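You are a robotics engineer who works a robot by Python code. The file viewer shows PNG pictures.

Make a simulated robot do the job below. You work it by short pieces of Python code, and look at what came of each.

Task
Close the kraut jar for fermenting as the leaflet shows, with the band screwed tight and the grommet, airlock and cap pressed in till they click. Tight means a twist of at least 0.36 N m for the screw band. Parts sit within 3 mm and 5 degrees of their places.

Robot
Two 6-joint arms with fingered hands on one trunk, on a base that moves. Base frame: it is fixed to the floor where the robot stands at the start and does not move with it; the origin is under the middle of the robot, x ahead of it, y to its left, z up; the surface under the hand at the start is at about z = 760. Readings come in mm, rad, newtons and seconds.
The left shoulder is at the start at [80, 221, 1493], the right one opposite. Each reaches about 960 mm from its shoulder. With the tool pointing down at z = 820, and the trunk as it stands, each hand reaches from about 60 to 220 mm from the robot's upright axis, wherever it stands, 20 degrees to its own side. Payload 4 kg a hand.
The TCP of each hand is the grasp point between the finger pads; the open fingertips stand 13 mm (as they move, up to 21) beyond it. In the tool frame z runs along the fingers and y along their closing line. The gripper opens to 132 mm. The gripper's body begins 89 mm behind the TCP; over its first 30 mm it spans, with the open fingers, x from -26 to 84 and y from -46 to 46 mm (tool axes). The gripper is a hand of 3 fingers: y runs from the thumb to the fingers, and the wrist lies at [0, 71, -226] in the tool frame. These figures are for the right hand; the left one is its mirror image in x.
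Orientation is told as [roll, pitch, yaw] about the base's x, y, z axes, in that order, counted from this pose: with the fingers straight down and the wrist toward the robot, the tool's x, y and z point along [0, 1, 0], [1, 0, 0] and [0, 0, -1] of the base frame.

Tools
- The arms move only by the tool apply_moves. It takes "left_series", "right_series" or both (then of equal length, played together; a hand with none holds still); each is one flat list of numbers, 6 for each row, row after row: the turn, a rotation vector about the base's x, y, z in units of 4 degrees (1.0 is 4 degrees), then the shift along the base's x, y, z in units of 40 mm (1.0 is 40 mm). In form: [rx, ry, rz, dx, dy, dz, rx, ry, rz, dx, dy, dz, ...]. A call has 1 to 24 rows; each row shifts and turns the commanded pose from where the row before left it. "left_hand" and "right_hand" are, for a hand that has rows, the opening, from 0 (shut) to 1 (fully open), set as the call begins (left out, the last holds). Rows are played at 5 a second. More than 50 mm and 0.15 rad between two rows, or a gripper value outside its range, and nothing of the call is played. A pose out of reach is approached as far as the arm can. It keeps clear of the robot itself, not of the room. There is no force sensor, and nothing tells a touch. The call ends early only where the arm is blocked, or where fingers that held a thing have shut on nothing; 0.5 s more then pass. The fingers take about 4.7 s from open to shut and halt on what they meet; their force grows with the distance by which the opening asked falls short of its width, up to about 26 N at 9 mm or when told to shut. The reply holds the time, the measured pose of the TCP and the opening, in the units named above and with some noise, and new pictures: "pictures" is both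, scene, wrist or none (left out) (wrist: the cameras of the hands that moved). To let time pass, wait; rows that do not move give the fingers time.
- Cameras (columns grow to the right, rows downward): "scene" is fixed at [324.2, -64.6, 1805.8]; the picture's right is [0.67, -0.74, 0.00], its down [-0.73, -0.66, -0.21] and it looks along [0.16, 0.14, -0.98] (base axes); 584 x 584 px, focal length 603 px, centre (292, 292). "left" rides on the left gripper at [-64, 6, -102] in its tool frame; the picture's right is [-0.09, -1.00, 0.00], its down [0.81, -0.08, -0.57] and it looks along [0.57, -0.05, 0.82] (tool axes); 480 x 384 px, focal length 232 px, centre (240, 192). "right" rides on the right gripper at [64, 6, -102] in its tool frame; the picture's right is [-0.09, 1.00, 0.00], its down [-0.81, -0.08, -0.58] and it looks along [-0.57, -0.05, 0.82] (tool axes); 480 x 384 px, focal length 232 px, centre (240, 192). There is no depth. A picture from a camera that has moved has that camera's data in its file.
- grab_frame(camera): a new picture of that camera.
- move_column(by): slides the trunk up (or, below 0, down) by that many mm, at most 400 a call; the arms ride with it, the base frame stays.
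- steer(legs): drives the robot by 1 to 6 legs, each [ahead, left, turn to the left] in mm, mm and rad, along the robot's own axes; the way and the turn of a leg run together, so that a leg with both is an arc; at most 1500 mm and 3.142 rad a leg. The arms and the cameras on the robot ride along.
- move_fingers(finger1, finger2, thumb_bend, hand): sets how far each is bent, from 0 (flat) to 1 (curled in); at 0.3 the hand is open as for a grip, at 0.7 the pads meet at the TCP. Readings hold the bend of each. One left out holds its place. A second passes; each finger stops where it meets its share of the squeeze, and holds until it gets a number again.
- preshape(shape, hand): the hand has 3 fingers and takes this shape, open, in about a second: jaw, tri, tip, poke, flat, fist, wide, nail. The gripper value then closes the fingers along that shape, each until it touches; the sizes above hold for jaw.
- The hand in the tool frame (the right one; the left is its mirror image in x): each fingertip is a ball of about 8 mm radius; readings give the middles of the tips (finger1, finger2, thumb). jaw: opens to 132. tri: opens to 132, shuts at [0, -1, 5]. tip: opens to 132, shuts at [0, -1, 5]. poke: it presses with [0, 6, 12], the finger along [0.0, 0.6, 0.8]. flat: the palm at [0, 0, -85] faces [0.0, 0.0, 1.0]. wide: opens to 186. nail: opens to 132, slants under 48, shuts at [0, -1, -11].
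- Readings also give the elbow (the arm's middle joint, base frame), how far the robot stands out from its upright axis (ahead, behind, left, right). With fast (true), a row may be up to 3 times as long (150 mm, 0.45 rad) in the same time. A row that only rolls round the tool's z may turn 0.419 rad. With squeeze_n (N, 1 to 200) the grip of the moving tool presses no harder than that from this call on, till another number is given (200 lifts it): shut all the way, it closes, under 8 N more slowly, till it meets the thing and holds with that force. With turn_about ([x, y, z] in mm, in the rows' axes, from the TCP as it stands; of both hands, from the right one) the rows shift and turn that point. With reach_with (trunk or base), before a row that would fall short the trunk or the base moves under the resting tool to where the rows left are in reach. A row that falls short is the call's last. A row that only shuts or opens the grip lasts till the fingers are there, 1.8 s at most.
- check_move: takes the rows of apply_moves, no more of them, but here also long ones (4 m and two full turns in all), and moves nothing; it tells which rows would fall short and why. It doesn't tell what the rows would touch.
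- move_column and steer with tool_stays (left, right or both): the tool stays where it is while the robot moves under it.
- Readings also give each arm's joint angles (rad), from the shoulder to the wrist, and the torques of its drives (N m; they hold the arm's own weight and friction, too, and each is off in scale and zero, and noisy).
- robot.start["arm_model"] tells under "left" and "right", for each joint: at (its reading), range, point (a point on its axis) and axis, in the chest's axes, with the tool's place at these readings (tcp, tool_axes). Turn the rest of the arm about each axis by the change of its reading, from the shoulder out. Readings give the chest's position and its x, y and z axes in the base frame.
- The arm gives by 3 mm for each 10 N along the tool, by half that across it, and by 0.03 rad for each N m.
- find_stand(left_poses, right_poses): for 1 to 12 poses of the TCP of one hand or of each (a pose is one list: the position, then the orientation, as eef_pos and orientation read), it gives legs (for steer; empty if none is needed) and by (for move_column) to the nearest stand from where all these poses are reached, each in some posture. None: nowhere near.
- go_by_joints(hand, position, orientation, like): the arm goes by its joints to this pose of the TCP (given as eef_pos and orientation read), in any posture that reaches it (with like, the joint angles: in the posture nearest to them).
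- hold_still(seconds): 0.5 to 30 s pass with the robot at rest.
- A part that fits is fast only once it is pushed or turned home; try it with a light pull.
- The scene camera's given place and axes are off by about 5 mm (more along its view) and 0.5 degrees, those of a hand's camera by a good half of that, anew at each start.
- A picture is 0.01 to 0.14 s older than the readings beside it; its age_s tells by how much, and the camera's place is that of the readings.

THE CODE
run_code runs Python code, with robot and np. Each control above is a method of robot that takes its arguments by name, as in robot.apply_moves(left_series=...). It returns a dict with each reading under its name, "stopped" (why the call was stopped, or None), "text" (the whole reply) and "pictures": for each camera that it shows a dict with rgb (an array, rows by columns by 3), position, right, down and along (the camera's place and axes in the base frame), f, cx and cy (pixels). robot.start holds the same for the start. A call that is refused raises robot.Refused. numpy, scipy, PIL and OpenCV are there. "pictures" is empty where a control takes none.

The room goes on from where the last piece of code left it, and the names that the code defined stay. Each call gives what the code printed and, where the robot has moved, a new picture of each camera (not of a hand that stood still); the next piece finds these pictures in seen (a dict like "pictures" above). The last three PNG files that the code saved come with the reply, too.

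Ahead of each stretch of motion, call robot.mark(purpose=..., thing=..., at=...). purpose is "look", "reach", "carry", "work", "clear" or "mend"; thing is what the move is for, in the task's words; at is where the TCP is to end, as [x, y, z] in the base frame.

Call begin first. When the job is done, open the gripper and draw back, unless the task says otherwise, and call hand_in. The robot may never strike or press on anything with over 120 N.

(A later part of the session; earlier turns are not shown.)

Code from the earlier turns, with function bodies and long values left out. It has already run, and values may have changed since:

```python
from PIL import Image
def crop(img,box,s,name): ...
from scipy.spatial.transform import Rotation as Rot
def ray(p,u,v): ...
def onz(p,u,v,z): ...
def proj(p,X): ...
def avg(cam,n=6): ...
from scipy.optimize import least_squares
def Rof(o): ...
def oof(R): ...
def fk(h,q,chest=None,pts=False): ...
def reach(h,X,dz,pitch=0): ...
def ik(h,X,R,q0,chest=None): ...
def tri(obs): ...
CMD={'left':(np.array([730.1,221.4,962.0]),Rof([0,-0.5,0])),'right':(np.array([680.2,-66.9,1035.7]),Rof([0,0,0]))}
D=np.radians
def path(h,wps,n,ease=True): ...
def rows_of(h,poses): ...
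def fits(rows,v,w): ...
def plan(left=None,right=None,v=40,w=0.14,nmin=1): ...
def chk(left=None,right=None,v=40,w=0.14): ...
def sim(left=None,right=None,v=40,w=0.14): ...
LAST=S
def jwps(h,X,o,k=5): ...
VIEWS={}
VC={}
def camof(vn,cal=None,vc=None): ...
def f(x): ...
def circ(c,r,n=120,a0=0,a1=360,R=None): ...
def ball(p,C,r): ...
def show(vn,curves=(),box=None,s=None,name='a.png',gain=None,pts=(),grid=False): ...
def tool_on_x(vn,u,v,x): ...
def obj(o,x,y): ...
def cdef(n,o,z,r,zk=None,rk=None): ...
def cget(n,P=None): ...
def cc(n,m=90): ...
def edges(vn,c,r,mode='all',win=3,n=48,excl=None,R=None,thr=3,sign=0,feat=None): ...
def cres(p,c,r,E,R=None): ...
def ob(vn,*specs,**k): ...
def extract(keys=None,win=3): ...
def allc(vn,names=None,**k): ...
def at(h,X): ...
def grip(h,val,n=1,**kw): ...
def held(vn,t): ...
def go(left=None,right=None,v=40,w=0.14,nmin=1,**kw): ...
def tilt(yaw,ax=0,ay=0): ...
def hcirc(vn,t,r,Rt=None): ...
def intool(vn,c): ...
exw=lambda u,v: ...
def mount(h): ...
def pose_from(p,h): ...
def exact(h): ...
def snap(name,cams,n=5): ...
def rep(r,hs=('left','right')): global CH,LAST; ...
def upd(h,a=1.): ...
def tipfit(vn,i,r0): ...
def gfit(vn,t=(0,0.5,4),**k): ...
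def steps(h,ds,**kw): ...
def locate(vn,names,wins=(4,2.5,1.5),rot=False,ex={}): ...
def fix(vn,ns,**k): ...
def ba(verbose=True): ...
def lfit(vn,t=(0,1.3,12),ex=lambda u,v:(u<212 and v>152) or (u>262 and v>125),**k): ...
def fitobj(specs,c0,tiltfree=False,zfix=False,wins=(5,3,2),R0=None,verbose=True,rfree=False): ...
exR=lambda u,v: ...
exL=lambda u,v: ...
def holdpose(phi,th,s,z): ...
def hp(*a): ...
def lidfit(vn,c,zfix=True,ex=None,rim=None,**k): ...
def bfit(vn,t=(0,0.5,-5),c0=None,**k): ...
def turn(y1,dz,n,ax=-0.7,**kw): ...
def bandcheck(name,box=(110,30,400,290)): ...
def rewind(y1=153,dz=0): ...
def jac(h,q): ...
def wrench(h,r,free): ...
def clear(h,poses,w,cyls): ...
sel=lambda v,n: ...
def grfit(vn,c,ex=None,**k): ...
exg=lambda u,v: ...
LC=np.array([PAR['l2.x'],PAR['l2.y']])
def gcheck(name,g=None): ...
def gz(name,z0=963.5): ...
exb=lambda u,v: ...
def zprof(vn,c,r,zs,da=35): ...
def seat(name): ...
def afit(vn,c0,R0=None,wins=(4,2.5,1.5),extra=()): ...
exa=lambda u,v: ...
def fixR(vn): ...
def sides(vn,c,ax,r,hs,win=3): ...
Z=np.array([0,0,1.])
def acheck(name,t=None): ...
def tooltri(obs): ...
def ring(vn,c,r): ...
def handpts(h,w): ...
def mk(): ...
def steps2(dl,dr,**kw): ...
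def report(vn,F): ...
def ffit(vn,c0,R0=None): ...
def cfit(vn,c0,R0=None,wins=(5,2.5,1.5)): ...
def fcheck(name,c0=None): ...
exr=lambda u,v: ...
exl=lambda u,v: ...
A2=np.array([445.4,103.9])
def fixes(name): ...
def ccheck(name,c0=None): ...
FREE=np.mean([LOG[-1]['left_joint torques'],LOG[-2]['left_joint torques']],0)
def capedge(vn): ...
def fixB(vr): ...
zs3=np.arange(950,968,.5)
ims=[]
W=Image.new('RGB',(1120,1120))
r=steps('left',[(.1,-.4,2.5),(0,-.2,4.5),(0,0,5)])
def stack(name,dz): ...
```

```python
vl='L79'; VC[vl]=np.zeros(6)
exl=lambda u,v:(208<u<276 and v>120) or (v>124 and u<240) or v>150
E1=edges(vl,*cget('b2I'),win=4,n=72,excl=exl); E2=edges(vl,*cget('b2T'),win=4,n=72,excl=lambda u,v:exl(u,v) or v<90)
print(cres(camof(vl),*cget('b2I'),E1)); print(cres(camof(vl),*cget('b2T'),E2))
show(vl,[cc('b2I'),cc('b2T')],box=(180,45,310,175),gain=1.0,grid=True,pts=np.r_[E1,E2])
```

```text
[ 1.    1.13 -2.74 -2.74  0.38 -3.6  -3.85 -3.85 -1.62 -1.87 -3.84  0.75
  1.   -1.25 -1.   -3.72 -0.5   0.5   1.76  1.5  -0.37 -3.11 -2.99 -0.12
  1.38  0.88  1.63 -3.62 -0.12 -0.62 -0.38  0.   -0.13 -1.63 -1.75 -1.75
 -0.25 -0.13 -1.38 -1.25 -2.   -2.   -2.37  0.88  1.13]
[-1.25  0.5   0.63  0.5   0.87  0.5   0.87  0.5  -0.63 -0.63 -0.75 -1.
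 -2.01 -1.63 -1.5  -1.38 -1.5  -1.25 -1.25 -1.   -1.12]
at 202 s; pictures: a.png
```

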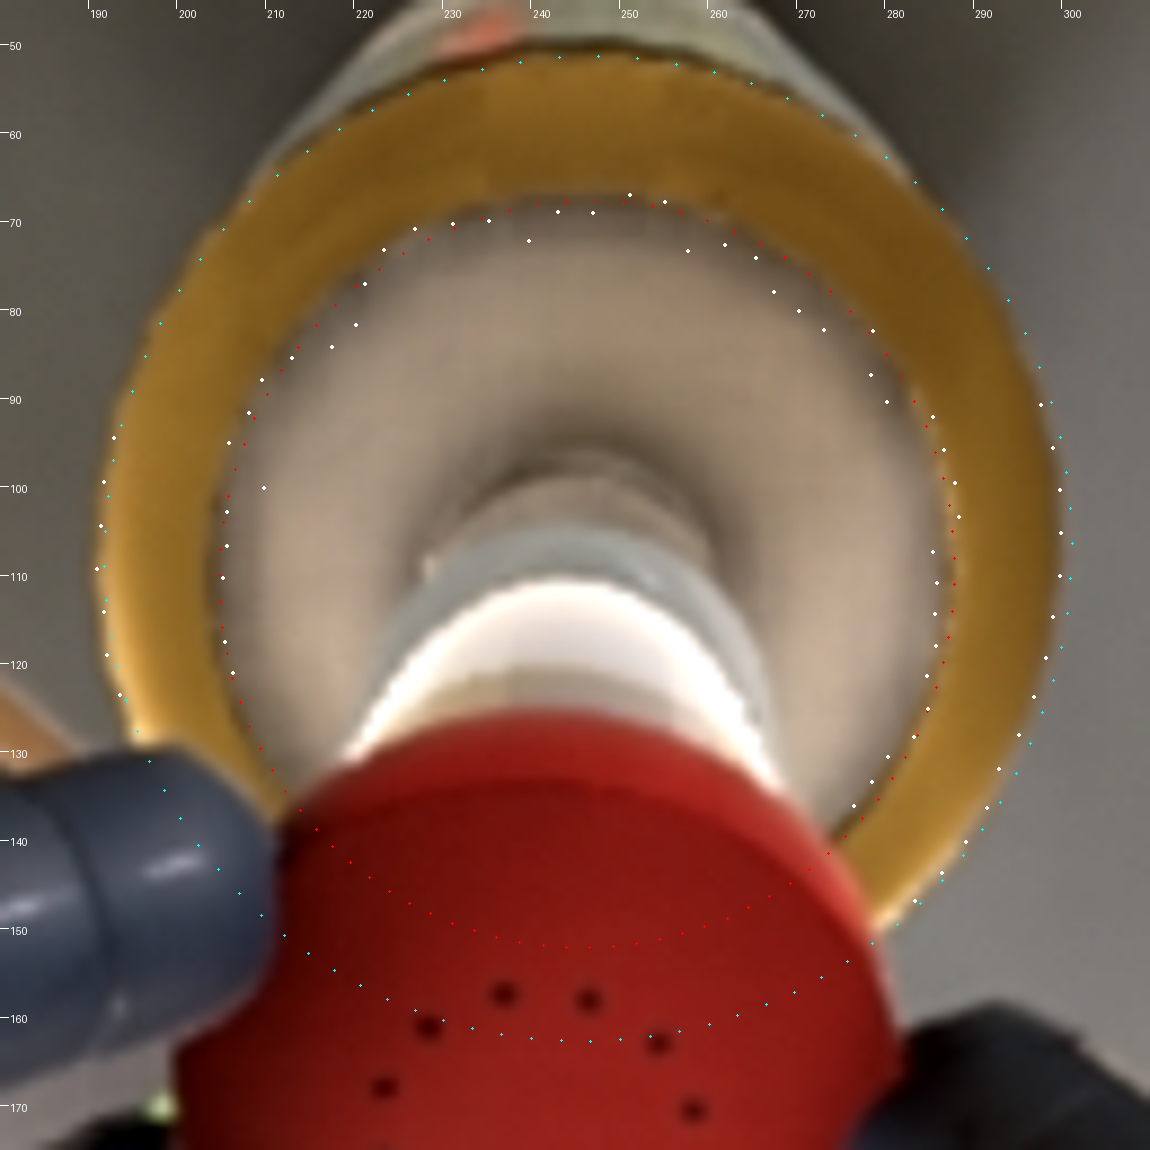

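```python
yel=lambda im:300*(im[...,0]-im[...,2])/(im.sum(2)+1)
def fixL(vn):
    exl=lambda u,v:(208<u<276 and v>120) or (v>124 and u<240) or v>146
    p=VIEWS[vn]; M=np.array([p['right'],p['down'],p['along']]).T; VC[vn]=np.zeros(6)
    for w_ in (4,2.5,1.5):
        E={'b2I':edges(vn,*cget('b2I'),win=w_,n=72,excl=exl,feat=yel,sign=1),'b2T':edges(vn,*cget('b2T'),win=w_,n=72,excl=lambda u,v:exl(u,v) or v<90)}
        def f(x):
            q=camof(vn,None,{vn:x}); return np.r_[np.concatenate([cres(q,*cget(n),e) for n,e in E.items()]),x[:3]/1.,x[3:]/.3]
        VC[vn]=least_squares(f,VC[vn],loss='soft_l1').x
    d=M@VC[vn][:3]; p['X']=pose_from(p,p['cam'])[0]+d; print(vn,'true',p['X'],'err',p['X']-p['cmd'][0],'shift',d)
def stack(name,dz,pic=True):
    vl,vr='L'+name,'R'+name
    fixL(vl); fixB(vr)
    exf=lambda u,v:(u<214 and (134<v<164 or 171<v<196)) or (u>272 and 160<v<191)
    ext=lambda u,v:247<u<279
    F=fitobj([(vl,65.3,21.1,'all',dict(n=90,thr=2,excl=exf)),(vr,65.3,21.1,'far',dict(n=90,thr=1,win=2.5,excl=ext)),(vr,55.4,21.19,'near',dict(n=90,thr=1,win=2.5,excl=ext)),(vl,0,16.8,'near',dict(n=60,thr=1,win=2.5)),(vr,0,16.8,'near',dict(n=60,thr=1,win=2.5,sign=-1))],np.r_[A2,963+dz],tiltfree=True,wins=(4,2.5,1.5),verbose=False)
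    ax=F['R'][:,2]; b=F['c']; g=b-ax*16; t=b+ax*65.3
    print('  above seat',round(b[2]-963,2),'grommet tip off',g[:2]-LC,'cap off',t[:2]-A2,'lean',np.degrees(ax[:2]),'cap in tool',intool(vl,t))
    print('  R sides',sides(vr,np.r_[A2,0],Z,17,b[2]+np.array([10,17,27,37,45]),1.8)[0].T[1])
    if dz<5: print(zprof(vr,LC,11.8,zs3,25).round(),capedge(vr))
    cs=[F['curves'][0],F['curves'][3],circ(g,6.8),cc('l2T'),cc('l2H'),cc('b2I')]
    if pic:
        show(vl,cs,box=(180,60,310,215),gain=1.0,grid=True)
        show(vr,cs if dz>5 else [cc('l2T'),cc('a2B')],box=(215,235,290,340),gain=.9,grid=True,name='b.png')
    return F
FS0=stack('76',0,False); FS0=stack('77',0,False); FS0=stack('78',2.7,False)
FS=stack('79',14.7)
```

```text
L76 true [ 445.28  102.23 1027.05] err [ 0.83 -3.16 11.76] shift [-0.43 -0.7   0.95]
R76 true pos [ 598.46   50.62 1033.33] true err [-4.54 -4.38  3.33] shift [ 1.44 -1.63  2.01]
  above seat -0.04 grommet tip off [ 0.13 -0.18] cap off [-0.44 -0.42] lean [-0.2  -0.15] cap in tool [-0.93  0.91 -1.2 ]
  R sides [0.3  0.28 0.28 0.35 0.1 ]
[ 84.  84.  85.  85.  85.  85.  84.  83.  80.  73.  64.  52.  37.  24.
  20.  33.  49.  73. 103. 132. 148. 151. 151. 150. 148. 145. 138. 129.
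 121. 120. 122. 131. 144. 156. 162. 164.] 1018.7
L77 true [ 445.57  102.29 1026.47] err [ 1.12 -3.4  14.19] shift [ 0.17 -1.88  1.45]
R77 true pos [ 598.5    50.54 1033.45] true err [-4.5  -4.46  3.45] shift [ 1.46 -1.61  1.95]
  above seat 0.09 grommet tip off [ 0.19 -0.19] cap off [-0.28 -0.22] lean [-0.13 -0.01] cap in tool [-0.98  1.1  -1.91]
  R sides [0.33 0.2  0.3  0.35 0.13]
[ 84.  84.  84.  84.  84.  84.  84.  82.  79.  71.  63.  50.  35.  22.
  19.  31.  47.  71. 101. 129. 146. 149. 149. 147. 146. 143. 136. 127.
 120. 119. 121. 128. 142. 153. 160. 162.] 1018.6
L78 true [ 444.75  103.01 1030.78] err [ 0.31 -1.29  3.19] shift [-0.92 -1.43  1.68]
R78 true pos [ 598.73   51.27 1033.3 ] true err [-4.27 -3.73  3.3 ] shift [ 1.92 -1.38  1.36]
  above seat 2.29 grommet tip off [ 0.44 -0.39] cap off [-1.47  0.79] lean [-1.15  0.85] cap in tool [-1.06  1.55  0.23]
  R sides [ 0.18  0.03  0.1   0.08 -0.05]
[ 97.  97.  97.  97.  97.  94.  88.  79.  71.  64.  59.  57.  57.  58.
  56.  51.  42.  31.  21.  16.  22.  34.  52.  79. 108. 131. 145. 153.
 154. 152. 150. 144. 136. 129. 124. 122.] 1021.8
L79 true [ 443.78  101.93 1042.13] err [-0.77 -1.76  2.54] shift [ 0.23 -0.96  0.39]
R79 true pos [ 598.65   51.34 1032.78] true err [-4.35 -3.66  2.78] shift [ 1.74 -1.22  0.94]
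  above seat 13.68 grommet tip off [-1.18 -0.36] cap off [-2.45 -0.27] lean [-0.7   0.08] cap in tool [-1.05  1.57  0.18]
  R sides [1.23 1.28 1.1  1.08 1.18]
at 202 s; pictures: a.png, b.png
```

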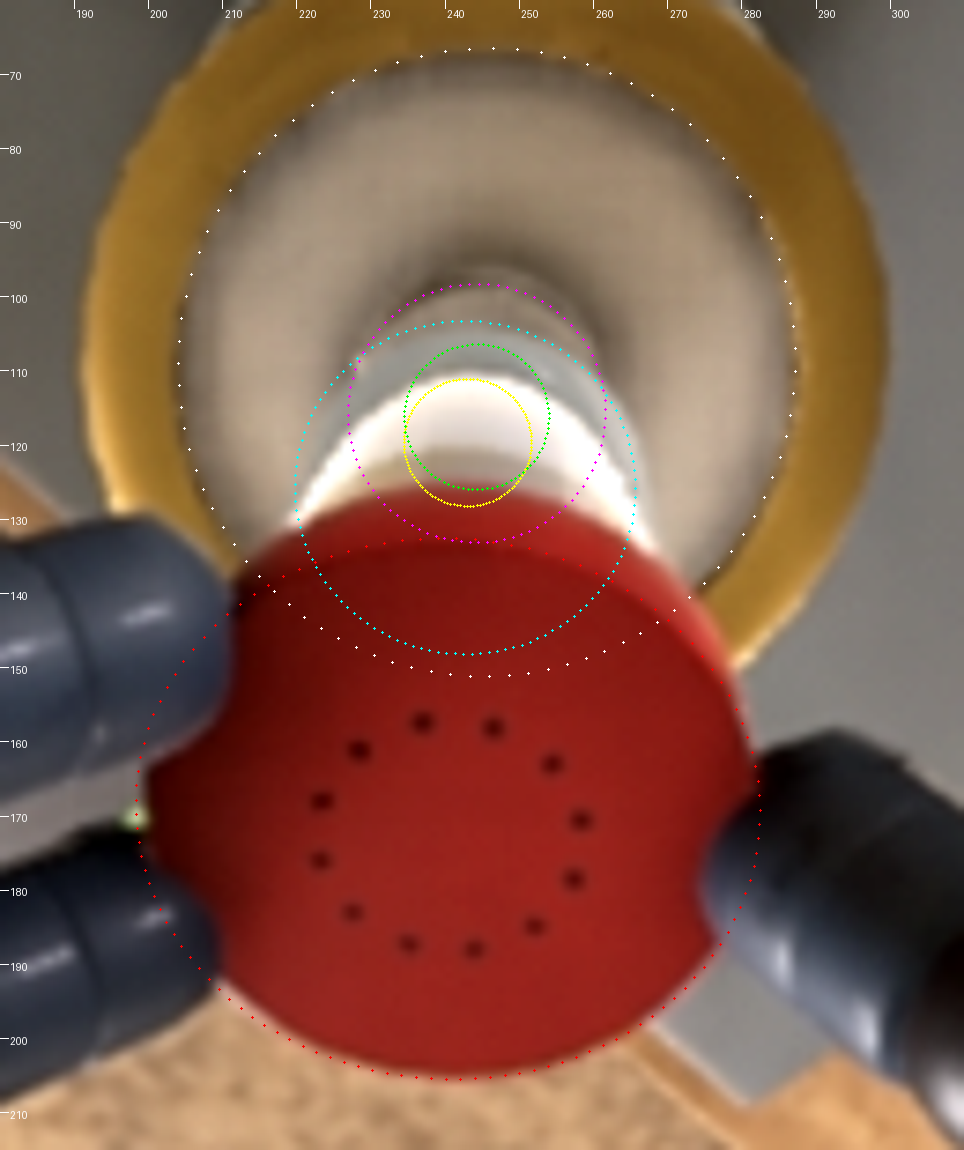

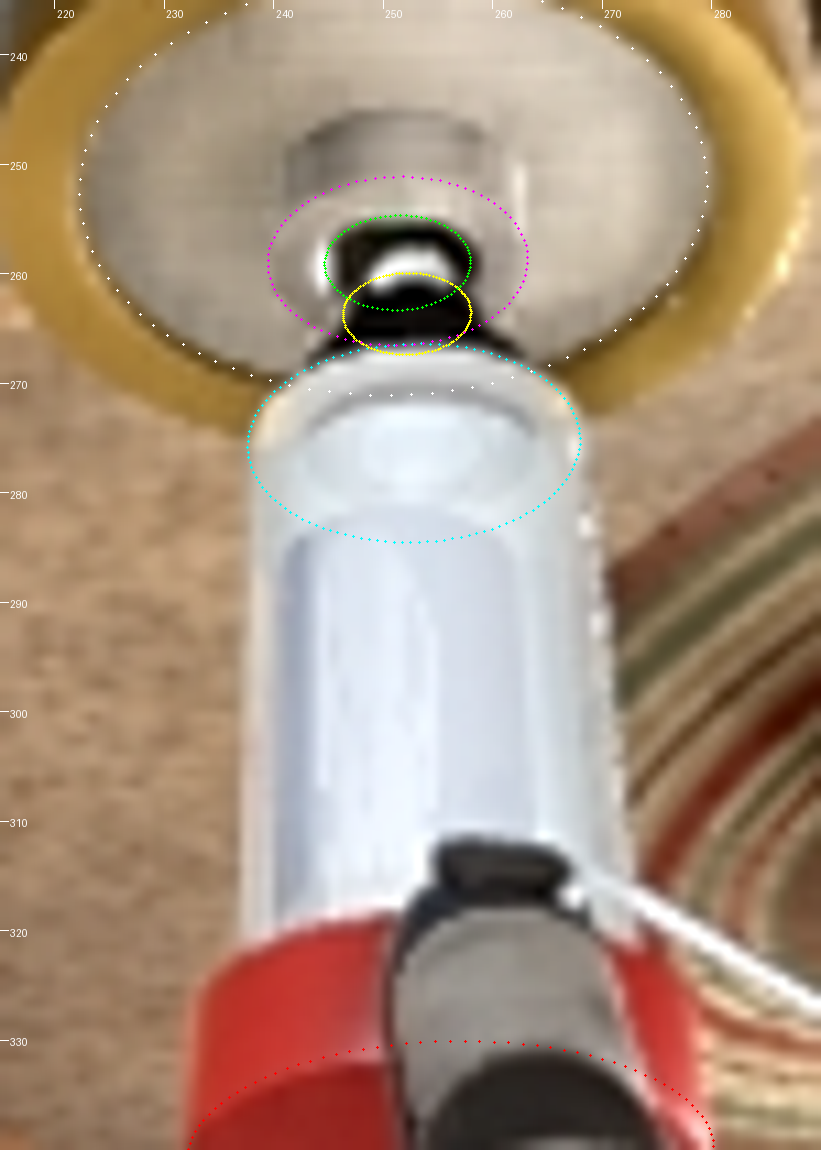

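```python
robot.mark(purpose='mend',thing='grommet',at=[445.5,102.3,1027])
r=steps('left',[(.7,.2,-2.5),(0,0,-3),(0,0,-3),(0,0,-3),(0,0,-2.5)])
print(wrench('left',r,FREE))
snap('80',['left','right'])
FS=stack('80',1.2)
```

```text
t 203.7 stopped None chest [1.0, 1.4, 1493.5]
left pos [ 446.2   102.67 1031.91] err [ 0.96 -1.22  6.32] ori [ -0.01  -0.88 150.09] w 36.4 
   tips [[-12.3, 23.2, 4.3], [12.7, 23.2, 4.1], [0.6, -25.1, 2.0]] 
   q [-0.271, -0.087, 0.0, 2.199, 0.159, -1.445, 2.925] tau [1.29, -1.4, -0.19, 1.96, 0.08, -0.15, -0.03]
[ 1.76  0.47 -9.88 -0.28 -0.09 -0.19]
L80 true [ 445.7   102.02 1033.12] err [ 0.46 -1.87  7.53] shift [-0.5  -0.65  1.21]
R80 true pos [ 598.06   51.47 1033.59] true err [-4.94 -3.53  3.59] shift [ 1.66 -0.27  2.23]
  above seat 6.16 grommet tip off [ 0.2  -1.56] cap off [0.79 2.5 ] lean [0.61 2.88] cap in tool [-4.04  1.78 -1.22]
  R sides [0.   0.13 0.1  0.13 0.3 ]
[ 90.  93.  95.  97.  96.  94.  91.  85.  81.  79.  80.  81.  82.  83.
  82.  72.  57.  40.  27.  16.   8.   8.  11.  14.  13.  13.  17.  32.
  49.  73. 103. 131. 146. 150. 151. 149.] 1012.0
at 204 s; pictures: scene, left, a.png, b.png
```

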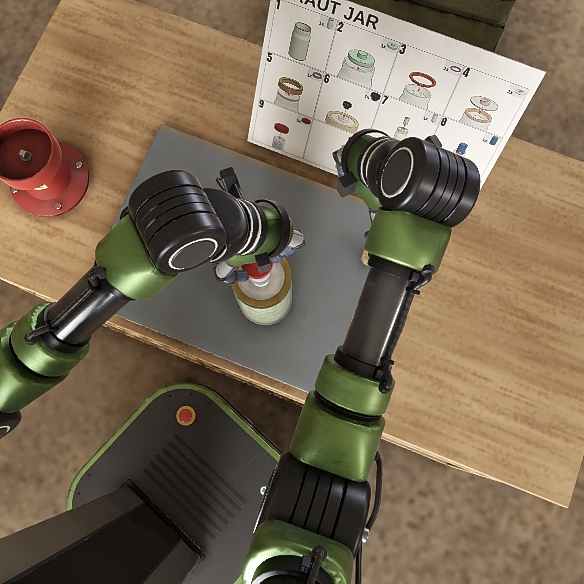

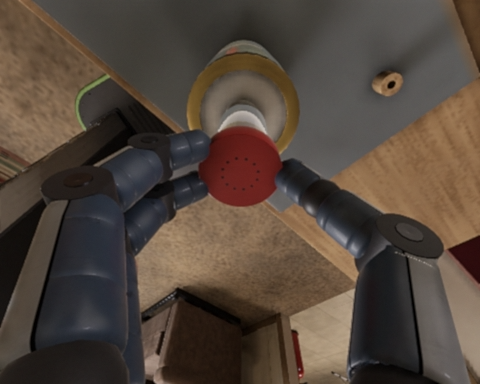

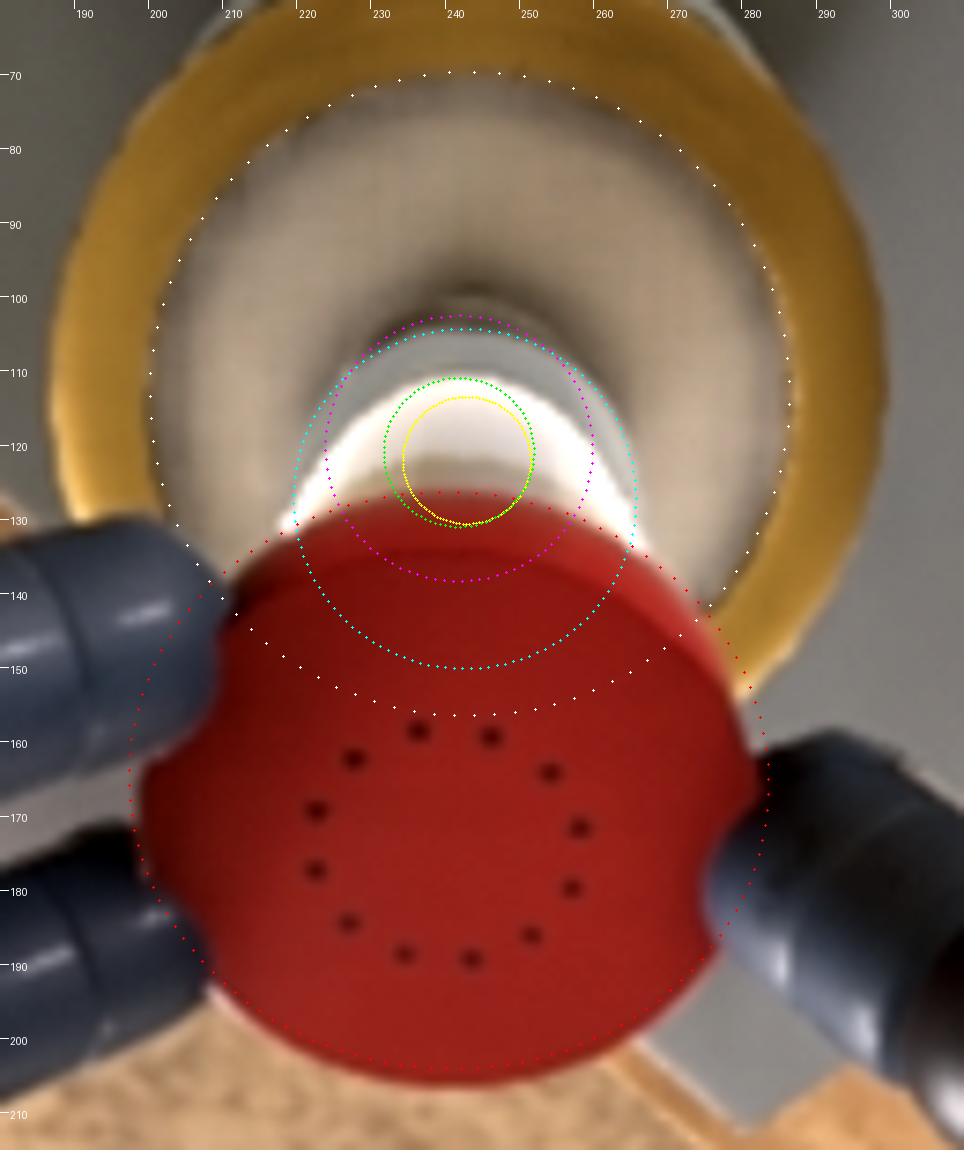

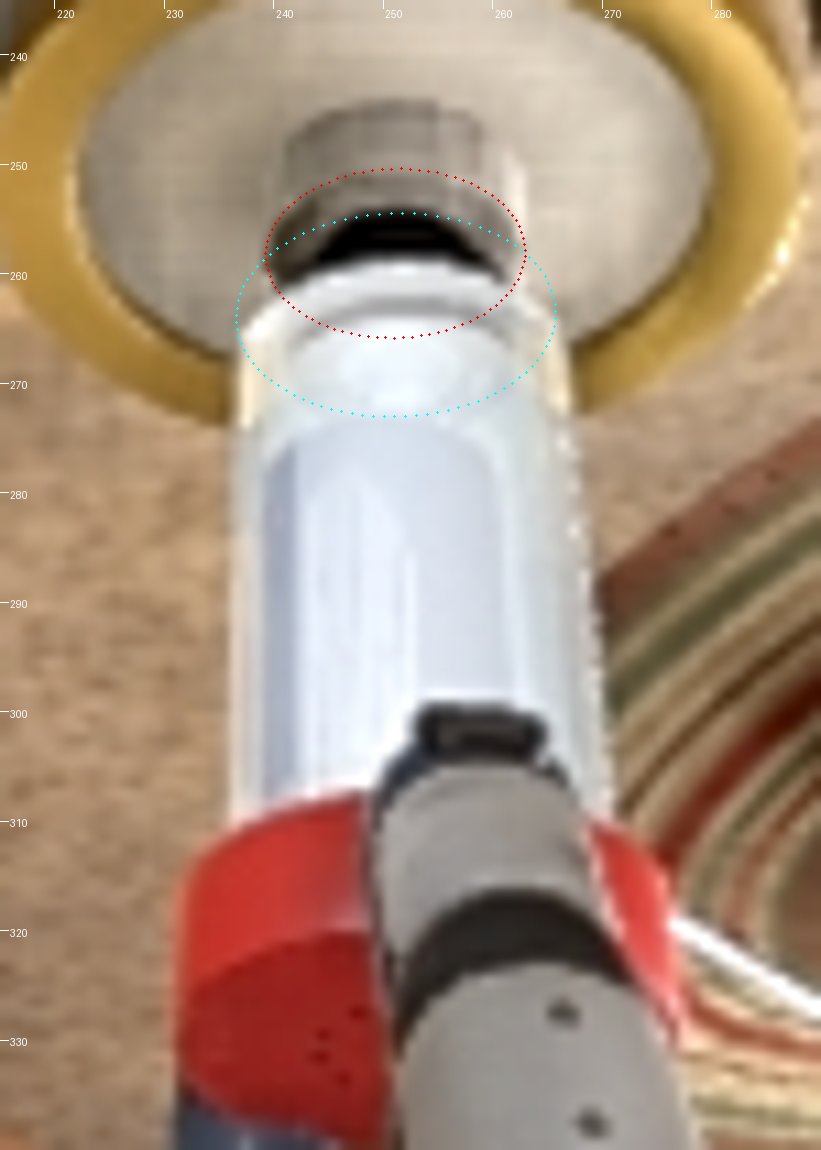

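```python
FS=stack('80',6.0)
print(sides('R80',np.r_[LC,0],Z,7.5,[956,957,958,959],2)[0].T)
ims=[]
for vn in ['R77','R78','R79','R80']:
    ims.append(show(vn,[cc('l2T')],box=(231,238,271,278),s=14,gain=.55,name=None))
W=Image.new('RGB',(1120,1120))
for i,im in enumerate(ims): W.paste(im,((i%2)*560,(i//2)*560))
W.save('c.png')
```

```text
L80 true [ 445.7   102.02 1033.12] err [ 0.46 -1.87  7.53] shift [-0.5  -0.65  1.21]
R80 true pos [ 598.06   51.47 1033.59] true err [-4.94 -3.53  3.59] shift [ 1.66 -0.27  2.23]
  above seat 5.86 grommet tip off [ 0.56 -0.47] cap off [-0.65 -0.12] lean [-0.65  0.26] cap in tool [-1.05  1.72 -1.01]
  R sides [-0.05  0.    0.1   0.15  0.3 ]
[[956.   957.   958.   959.  ]
 [ -0.47  -0.62  -0.07  -0.1 ]
 [  6.67   6.82   8.97   9.1 ]]
at 204 s; pictures: a.png, b.png, c.png
```

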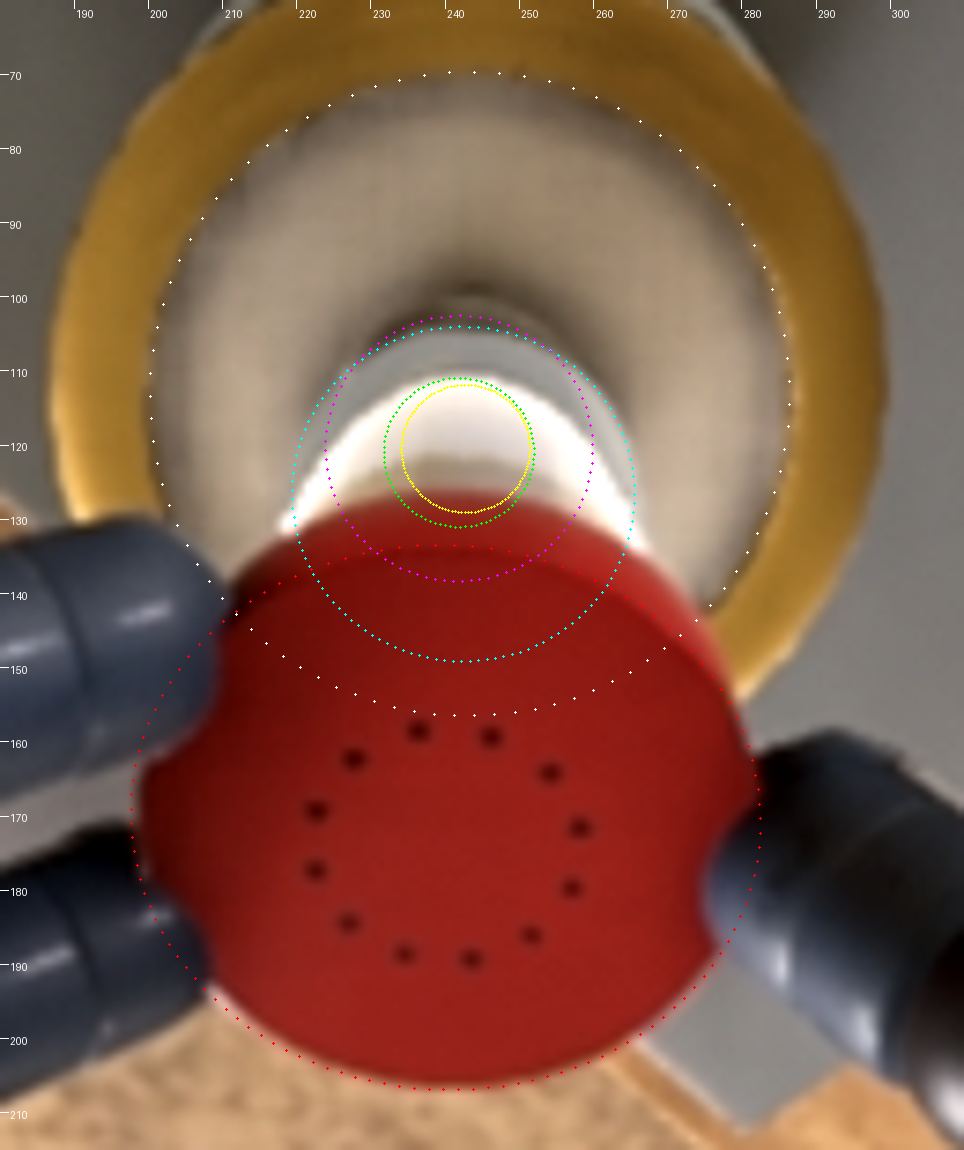

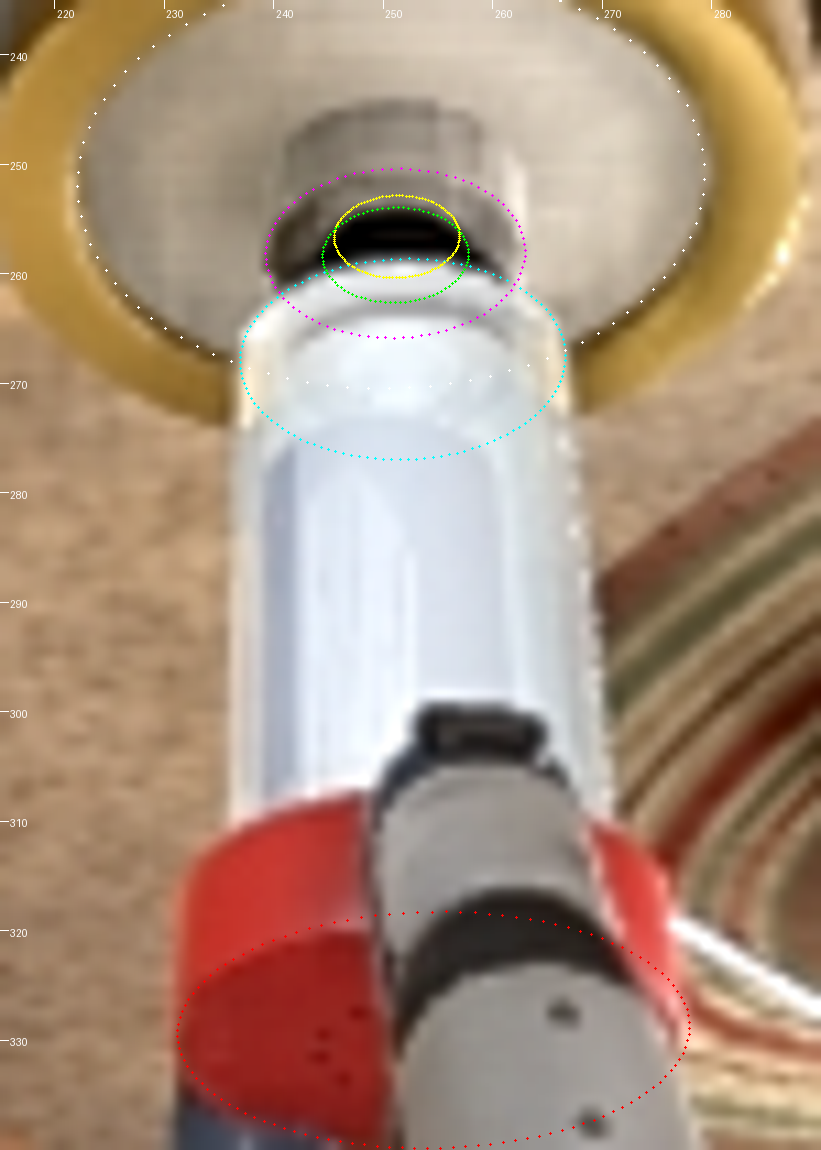

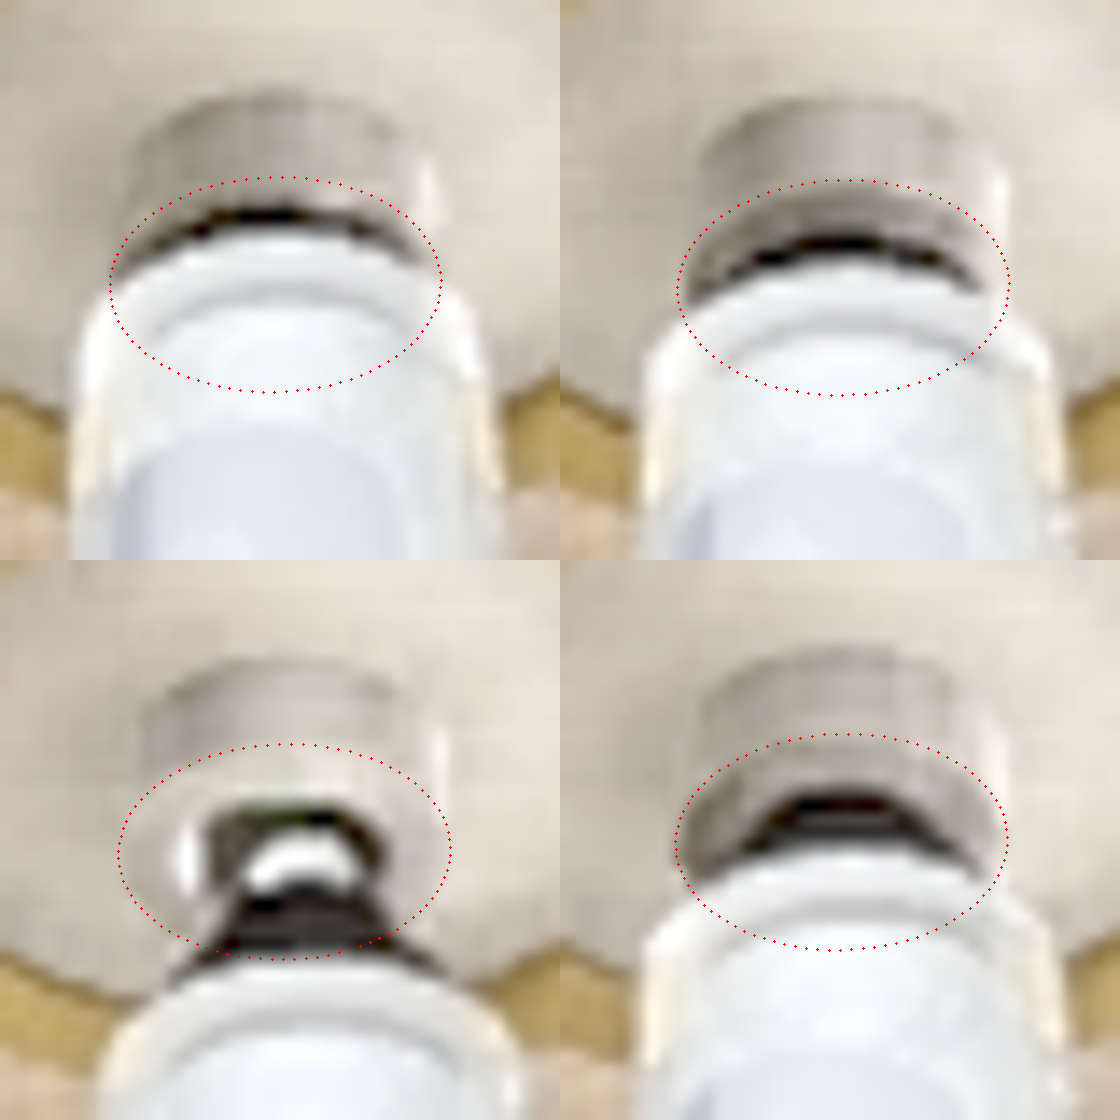

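```python
def steps6(h,ds,**kw):
    X,R=CMD[h]; poses=[]
    for d in ds:
        X=X+np.array(d[:3],float); R=Rot.from_rotvec(D(np.array(d[3:],float))).as_matrix()@R; poses.append((X,R))
    r=robot.apply_moves(**{h+'_series':rows_of(h,poses)},**kw); CMD[h]=poses[-1]; rep(r,[h])
    if r['stopped']: print(r['text']); raise Exception('stopped')
    return r
r=steps6('left',[(-.1,0,2,-.1,.3,0),(-.2,-.1,1.5,-.15,.35,0),(0,0,-1.5,0,0,0),(0,0,-2,0,0,0)])
print(wrench('left',r,FREE))
snap('81',['left','right'])
fixB('R81'); pr=zprof('R81',LC,11.8,zs3,25); print(pr.round())
def rise(vr):
    zz=np.arange(955,972,.1); pr=zprof(vr,LC,11.8,zz,25); i=np.argmin(pr); j=i+np.argmax(pr[i:]>(pr[i:].max()+15)/2); return round(float(zz[j]-958.7),2)
print([(v,rise(v)) for v in ('R72','R76','R77','R78','R80','R81')])
FS=stack('81',rise('R81'))
```

```text
t 205.1 stopped None chest [2.6, 0.8, 1492.4]
left pos [ 445.55  102.63 1029.1 ] err [ 0.6  -1.16  3.51] ori [  0.47  -1.69 150.1 ] w 36.3 
   tips [[-12.3, 23.2, 4.3], [12.4, 24.0, 5.4], [0.6, -25.1, 2.0]] 
   q [-0.271, -0.084, 0.0, 2.187, 0.161, -1.45, 2.927] tau [1.79, 0.08, -0.66, 3.63, 0.05, -0.13, 0.08]
[ 1.52  1.78 -4.79 -0.44  0.18 -0.14]
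R81 true pos [ 598.9    51.25 1032.89] true err [-4.1  -3.75  2.89] shift [ 0.5  -0.23  1.38]
[ 97.  97.  97.  97.  98. 100. 100.  99.  95.  92.  86.  73.  58.  42.
  28.  17.  20.  35.  56.  83. 115. 142. 152. 154. 152. 150. 147. 142.
 134. 125. 121. 123. 128. 139. 151. 160.]
[('R72', 0.4), ('R76', 0.1), ('R77', 0.2), ('R78', 3.1), ('R80', 6.0), ('R81', 1.0)]
L81 true [ 446.11  101.89 1029.52] err [ 1.16 -1.9   3.93] shift [ 0.56 -0.74  0.42]
R81 true pos [ 598.9    51.25 1032.89] true err [-4.1  -3.75  2.89] shift [ 0.5  -0.23  1.38]
  above seat 0.9 grommet tip off [ 0.34 -0.61] cap off [-0.22 -0.69] lean [-0.2  -0.04] cap in tool [-0.69  1.45  0.36]
  R sides [0.68 0.48 0.6  0.3  0.38]
[ 97.  97.  97.  97.  98. 100. 100.  99.  95.  92.  86.  73.  58.  42.
  28.  17.  20.  35.  56.  83. 115. 142. 152. 154. 152. 150. 147. 142.
 134. 125. 121. 123. 128. 139. 151. 160.] 1019.6
at 205 s; pictures: scene, left, a.png, b.png
```

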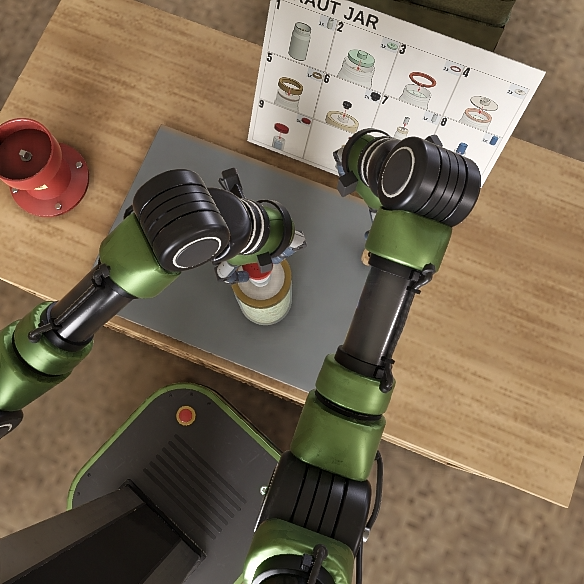

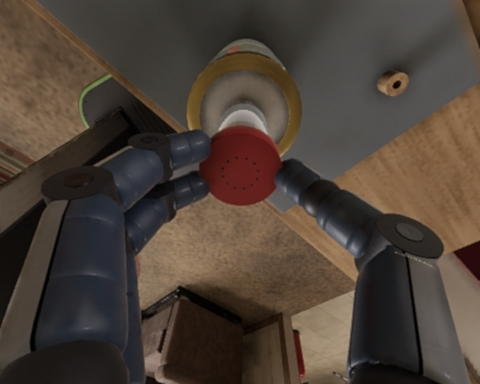

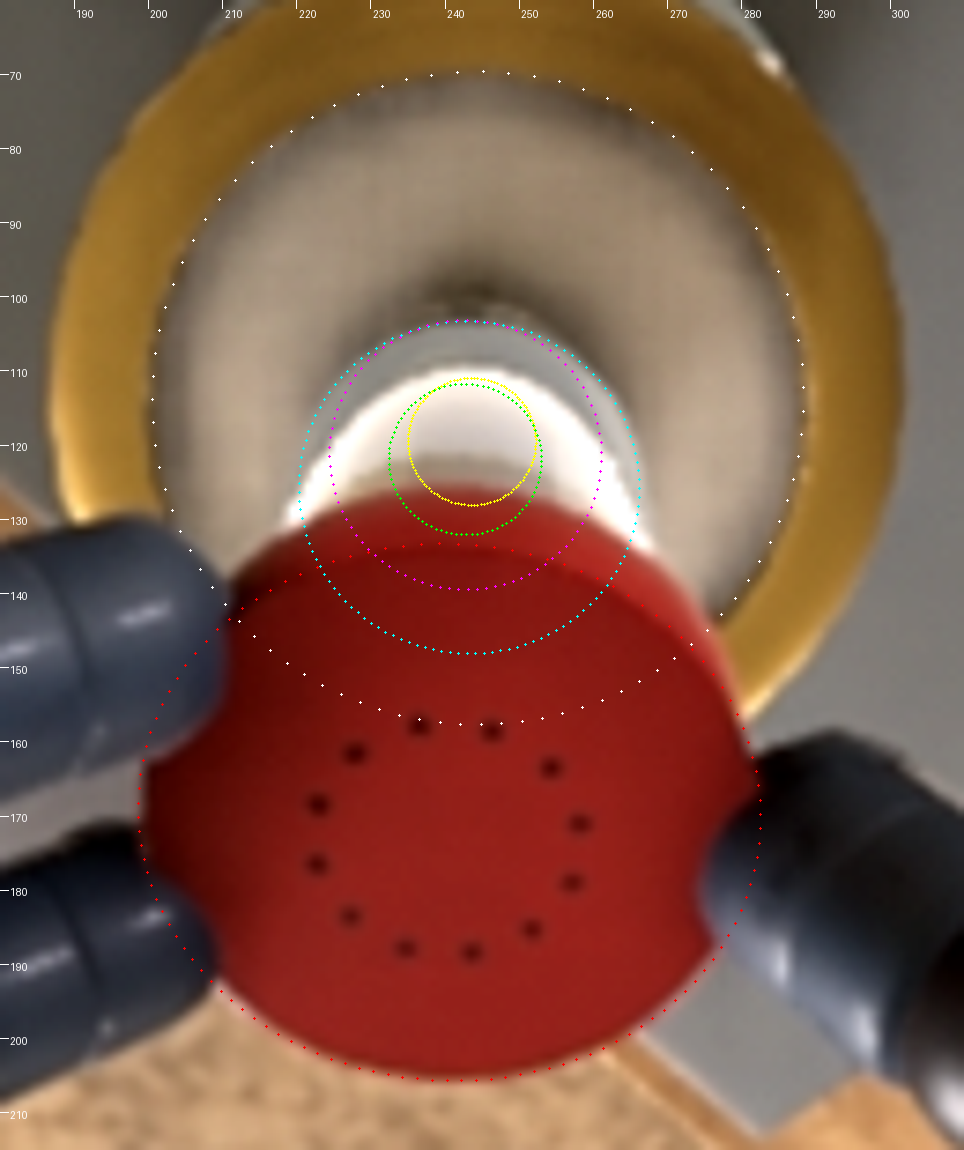

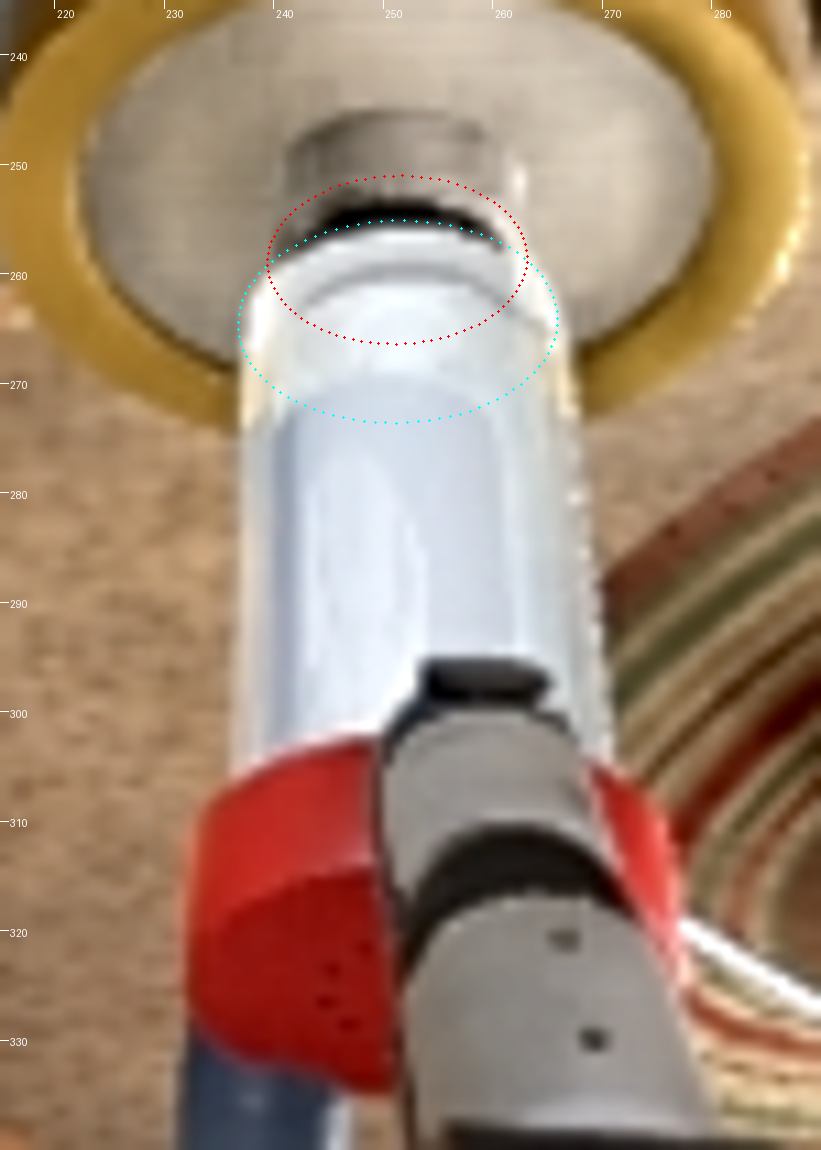

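```python
r=steps('left',[(0,.25,-2),(0,.2,-2.5),(0,.2,-2.5),(0,.2,-2.5),(0,.15,-2.5)])
print(wrench('left',r,FREE),CMD['left'][0])
snap('82',['left','right'])
fixB('R82'); print([(v,rise(v)) for v in ('R76','R77','R81','R82')])
FS=stack('82',rise('R82'))
```

```text
t 206.5 stopped None chest [1.2, 0.0, 1492.6]
left pos [ 445.97  102.39 1025.64] err [ 1.02 -2.4  12.05] ori [  0.3   -1.14 150.12] w 36.7 
   tips [[-11.6, 24.0, 4.3], [11.2, 23.4, 3.7], [0.6, -25.1, 2.0]] 
   q [-0.265, -0.091, 0.0, 2.18, 0.164, -1.429, 2.92] tau [1.42, -6.17, -0.96, -1.6, -0.29, -0.89, 0.06]
[ -1.3    1.1  -20.07  -0.27  -0.71   0.07] [ 444.95  104.79 1013.59]
R82 true pos [ 598.53   50.59 1033.88] true err [-4.47 -4.41  3.88] shift [0.32 0.77 2.65]
[('R76', 0.1), ('R77', 0.2), ('R81', 1.0), ('R82', 0.2)]
L82 true [ 445.57  102.4  1026.17] err [ 0.62 -2.4  12.58] shift [-0.4   0.    0.53]
R82 true pos [ 598.53   50.59 1033.88] true err [-4.47 -4.41  3.88] shift [0.32 0.77 2.65]
  above seat 0.1 grommet tip off [ 0.24 -0.26] cap off [-0.39  0.13] lean [-0.25  0.29] cap in tool [-1.13  1.35 -2.21]
  R sides [0.38 0.28 0.38 0.45 0.2 ]
[ 88.  88.  89.  89.  89.  89.  88.  86.  83.  76.  65.  51.  36.  22.
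  16.  27.  45.  68.  99. 129. 150. 153. 151. 149. 146. 143. 137. 129.
 121. 119. 121. 128. 139. 151. 160. 162.] 1018.8
at 207 s; pictures: scene, left, a.png, b.png
```

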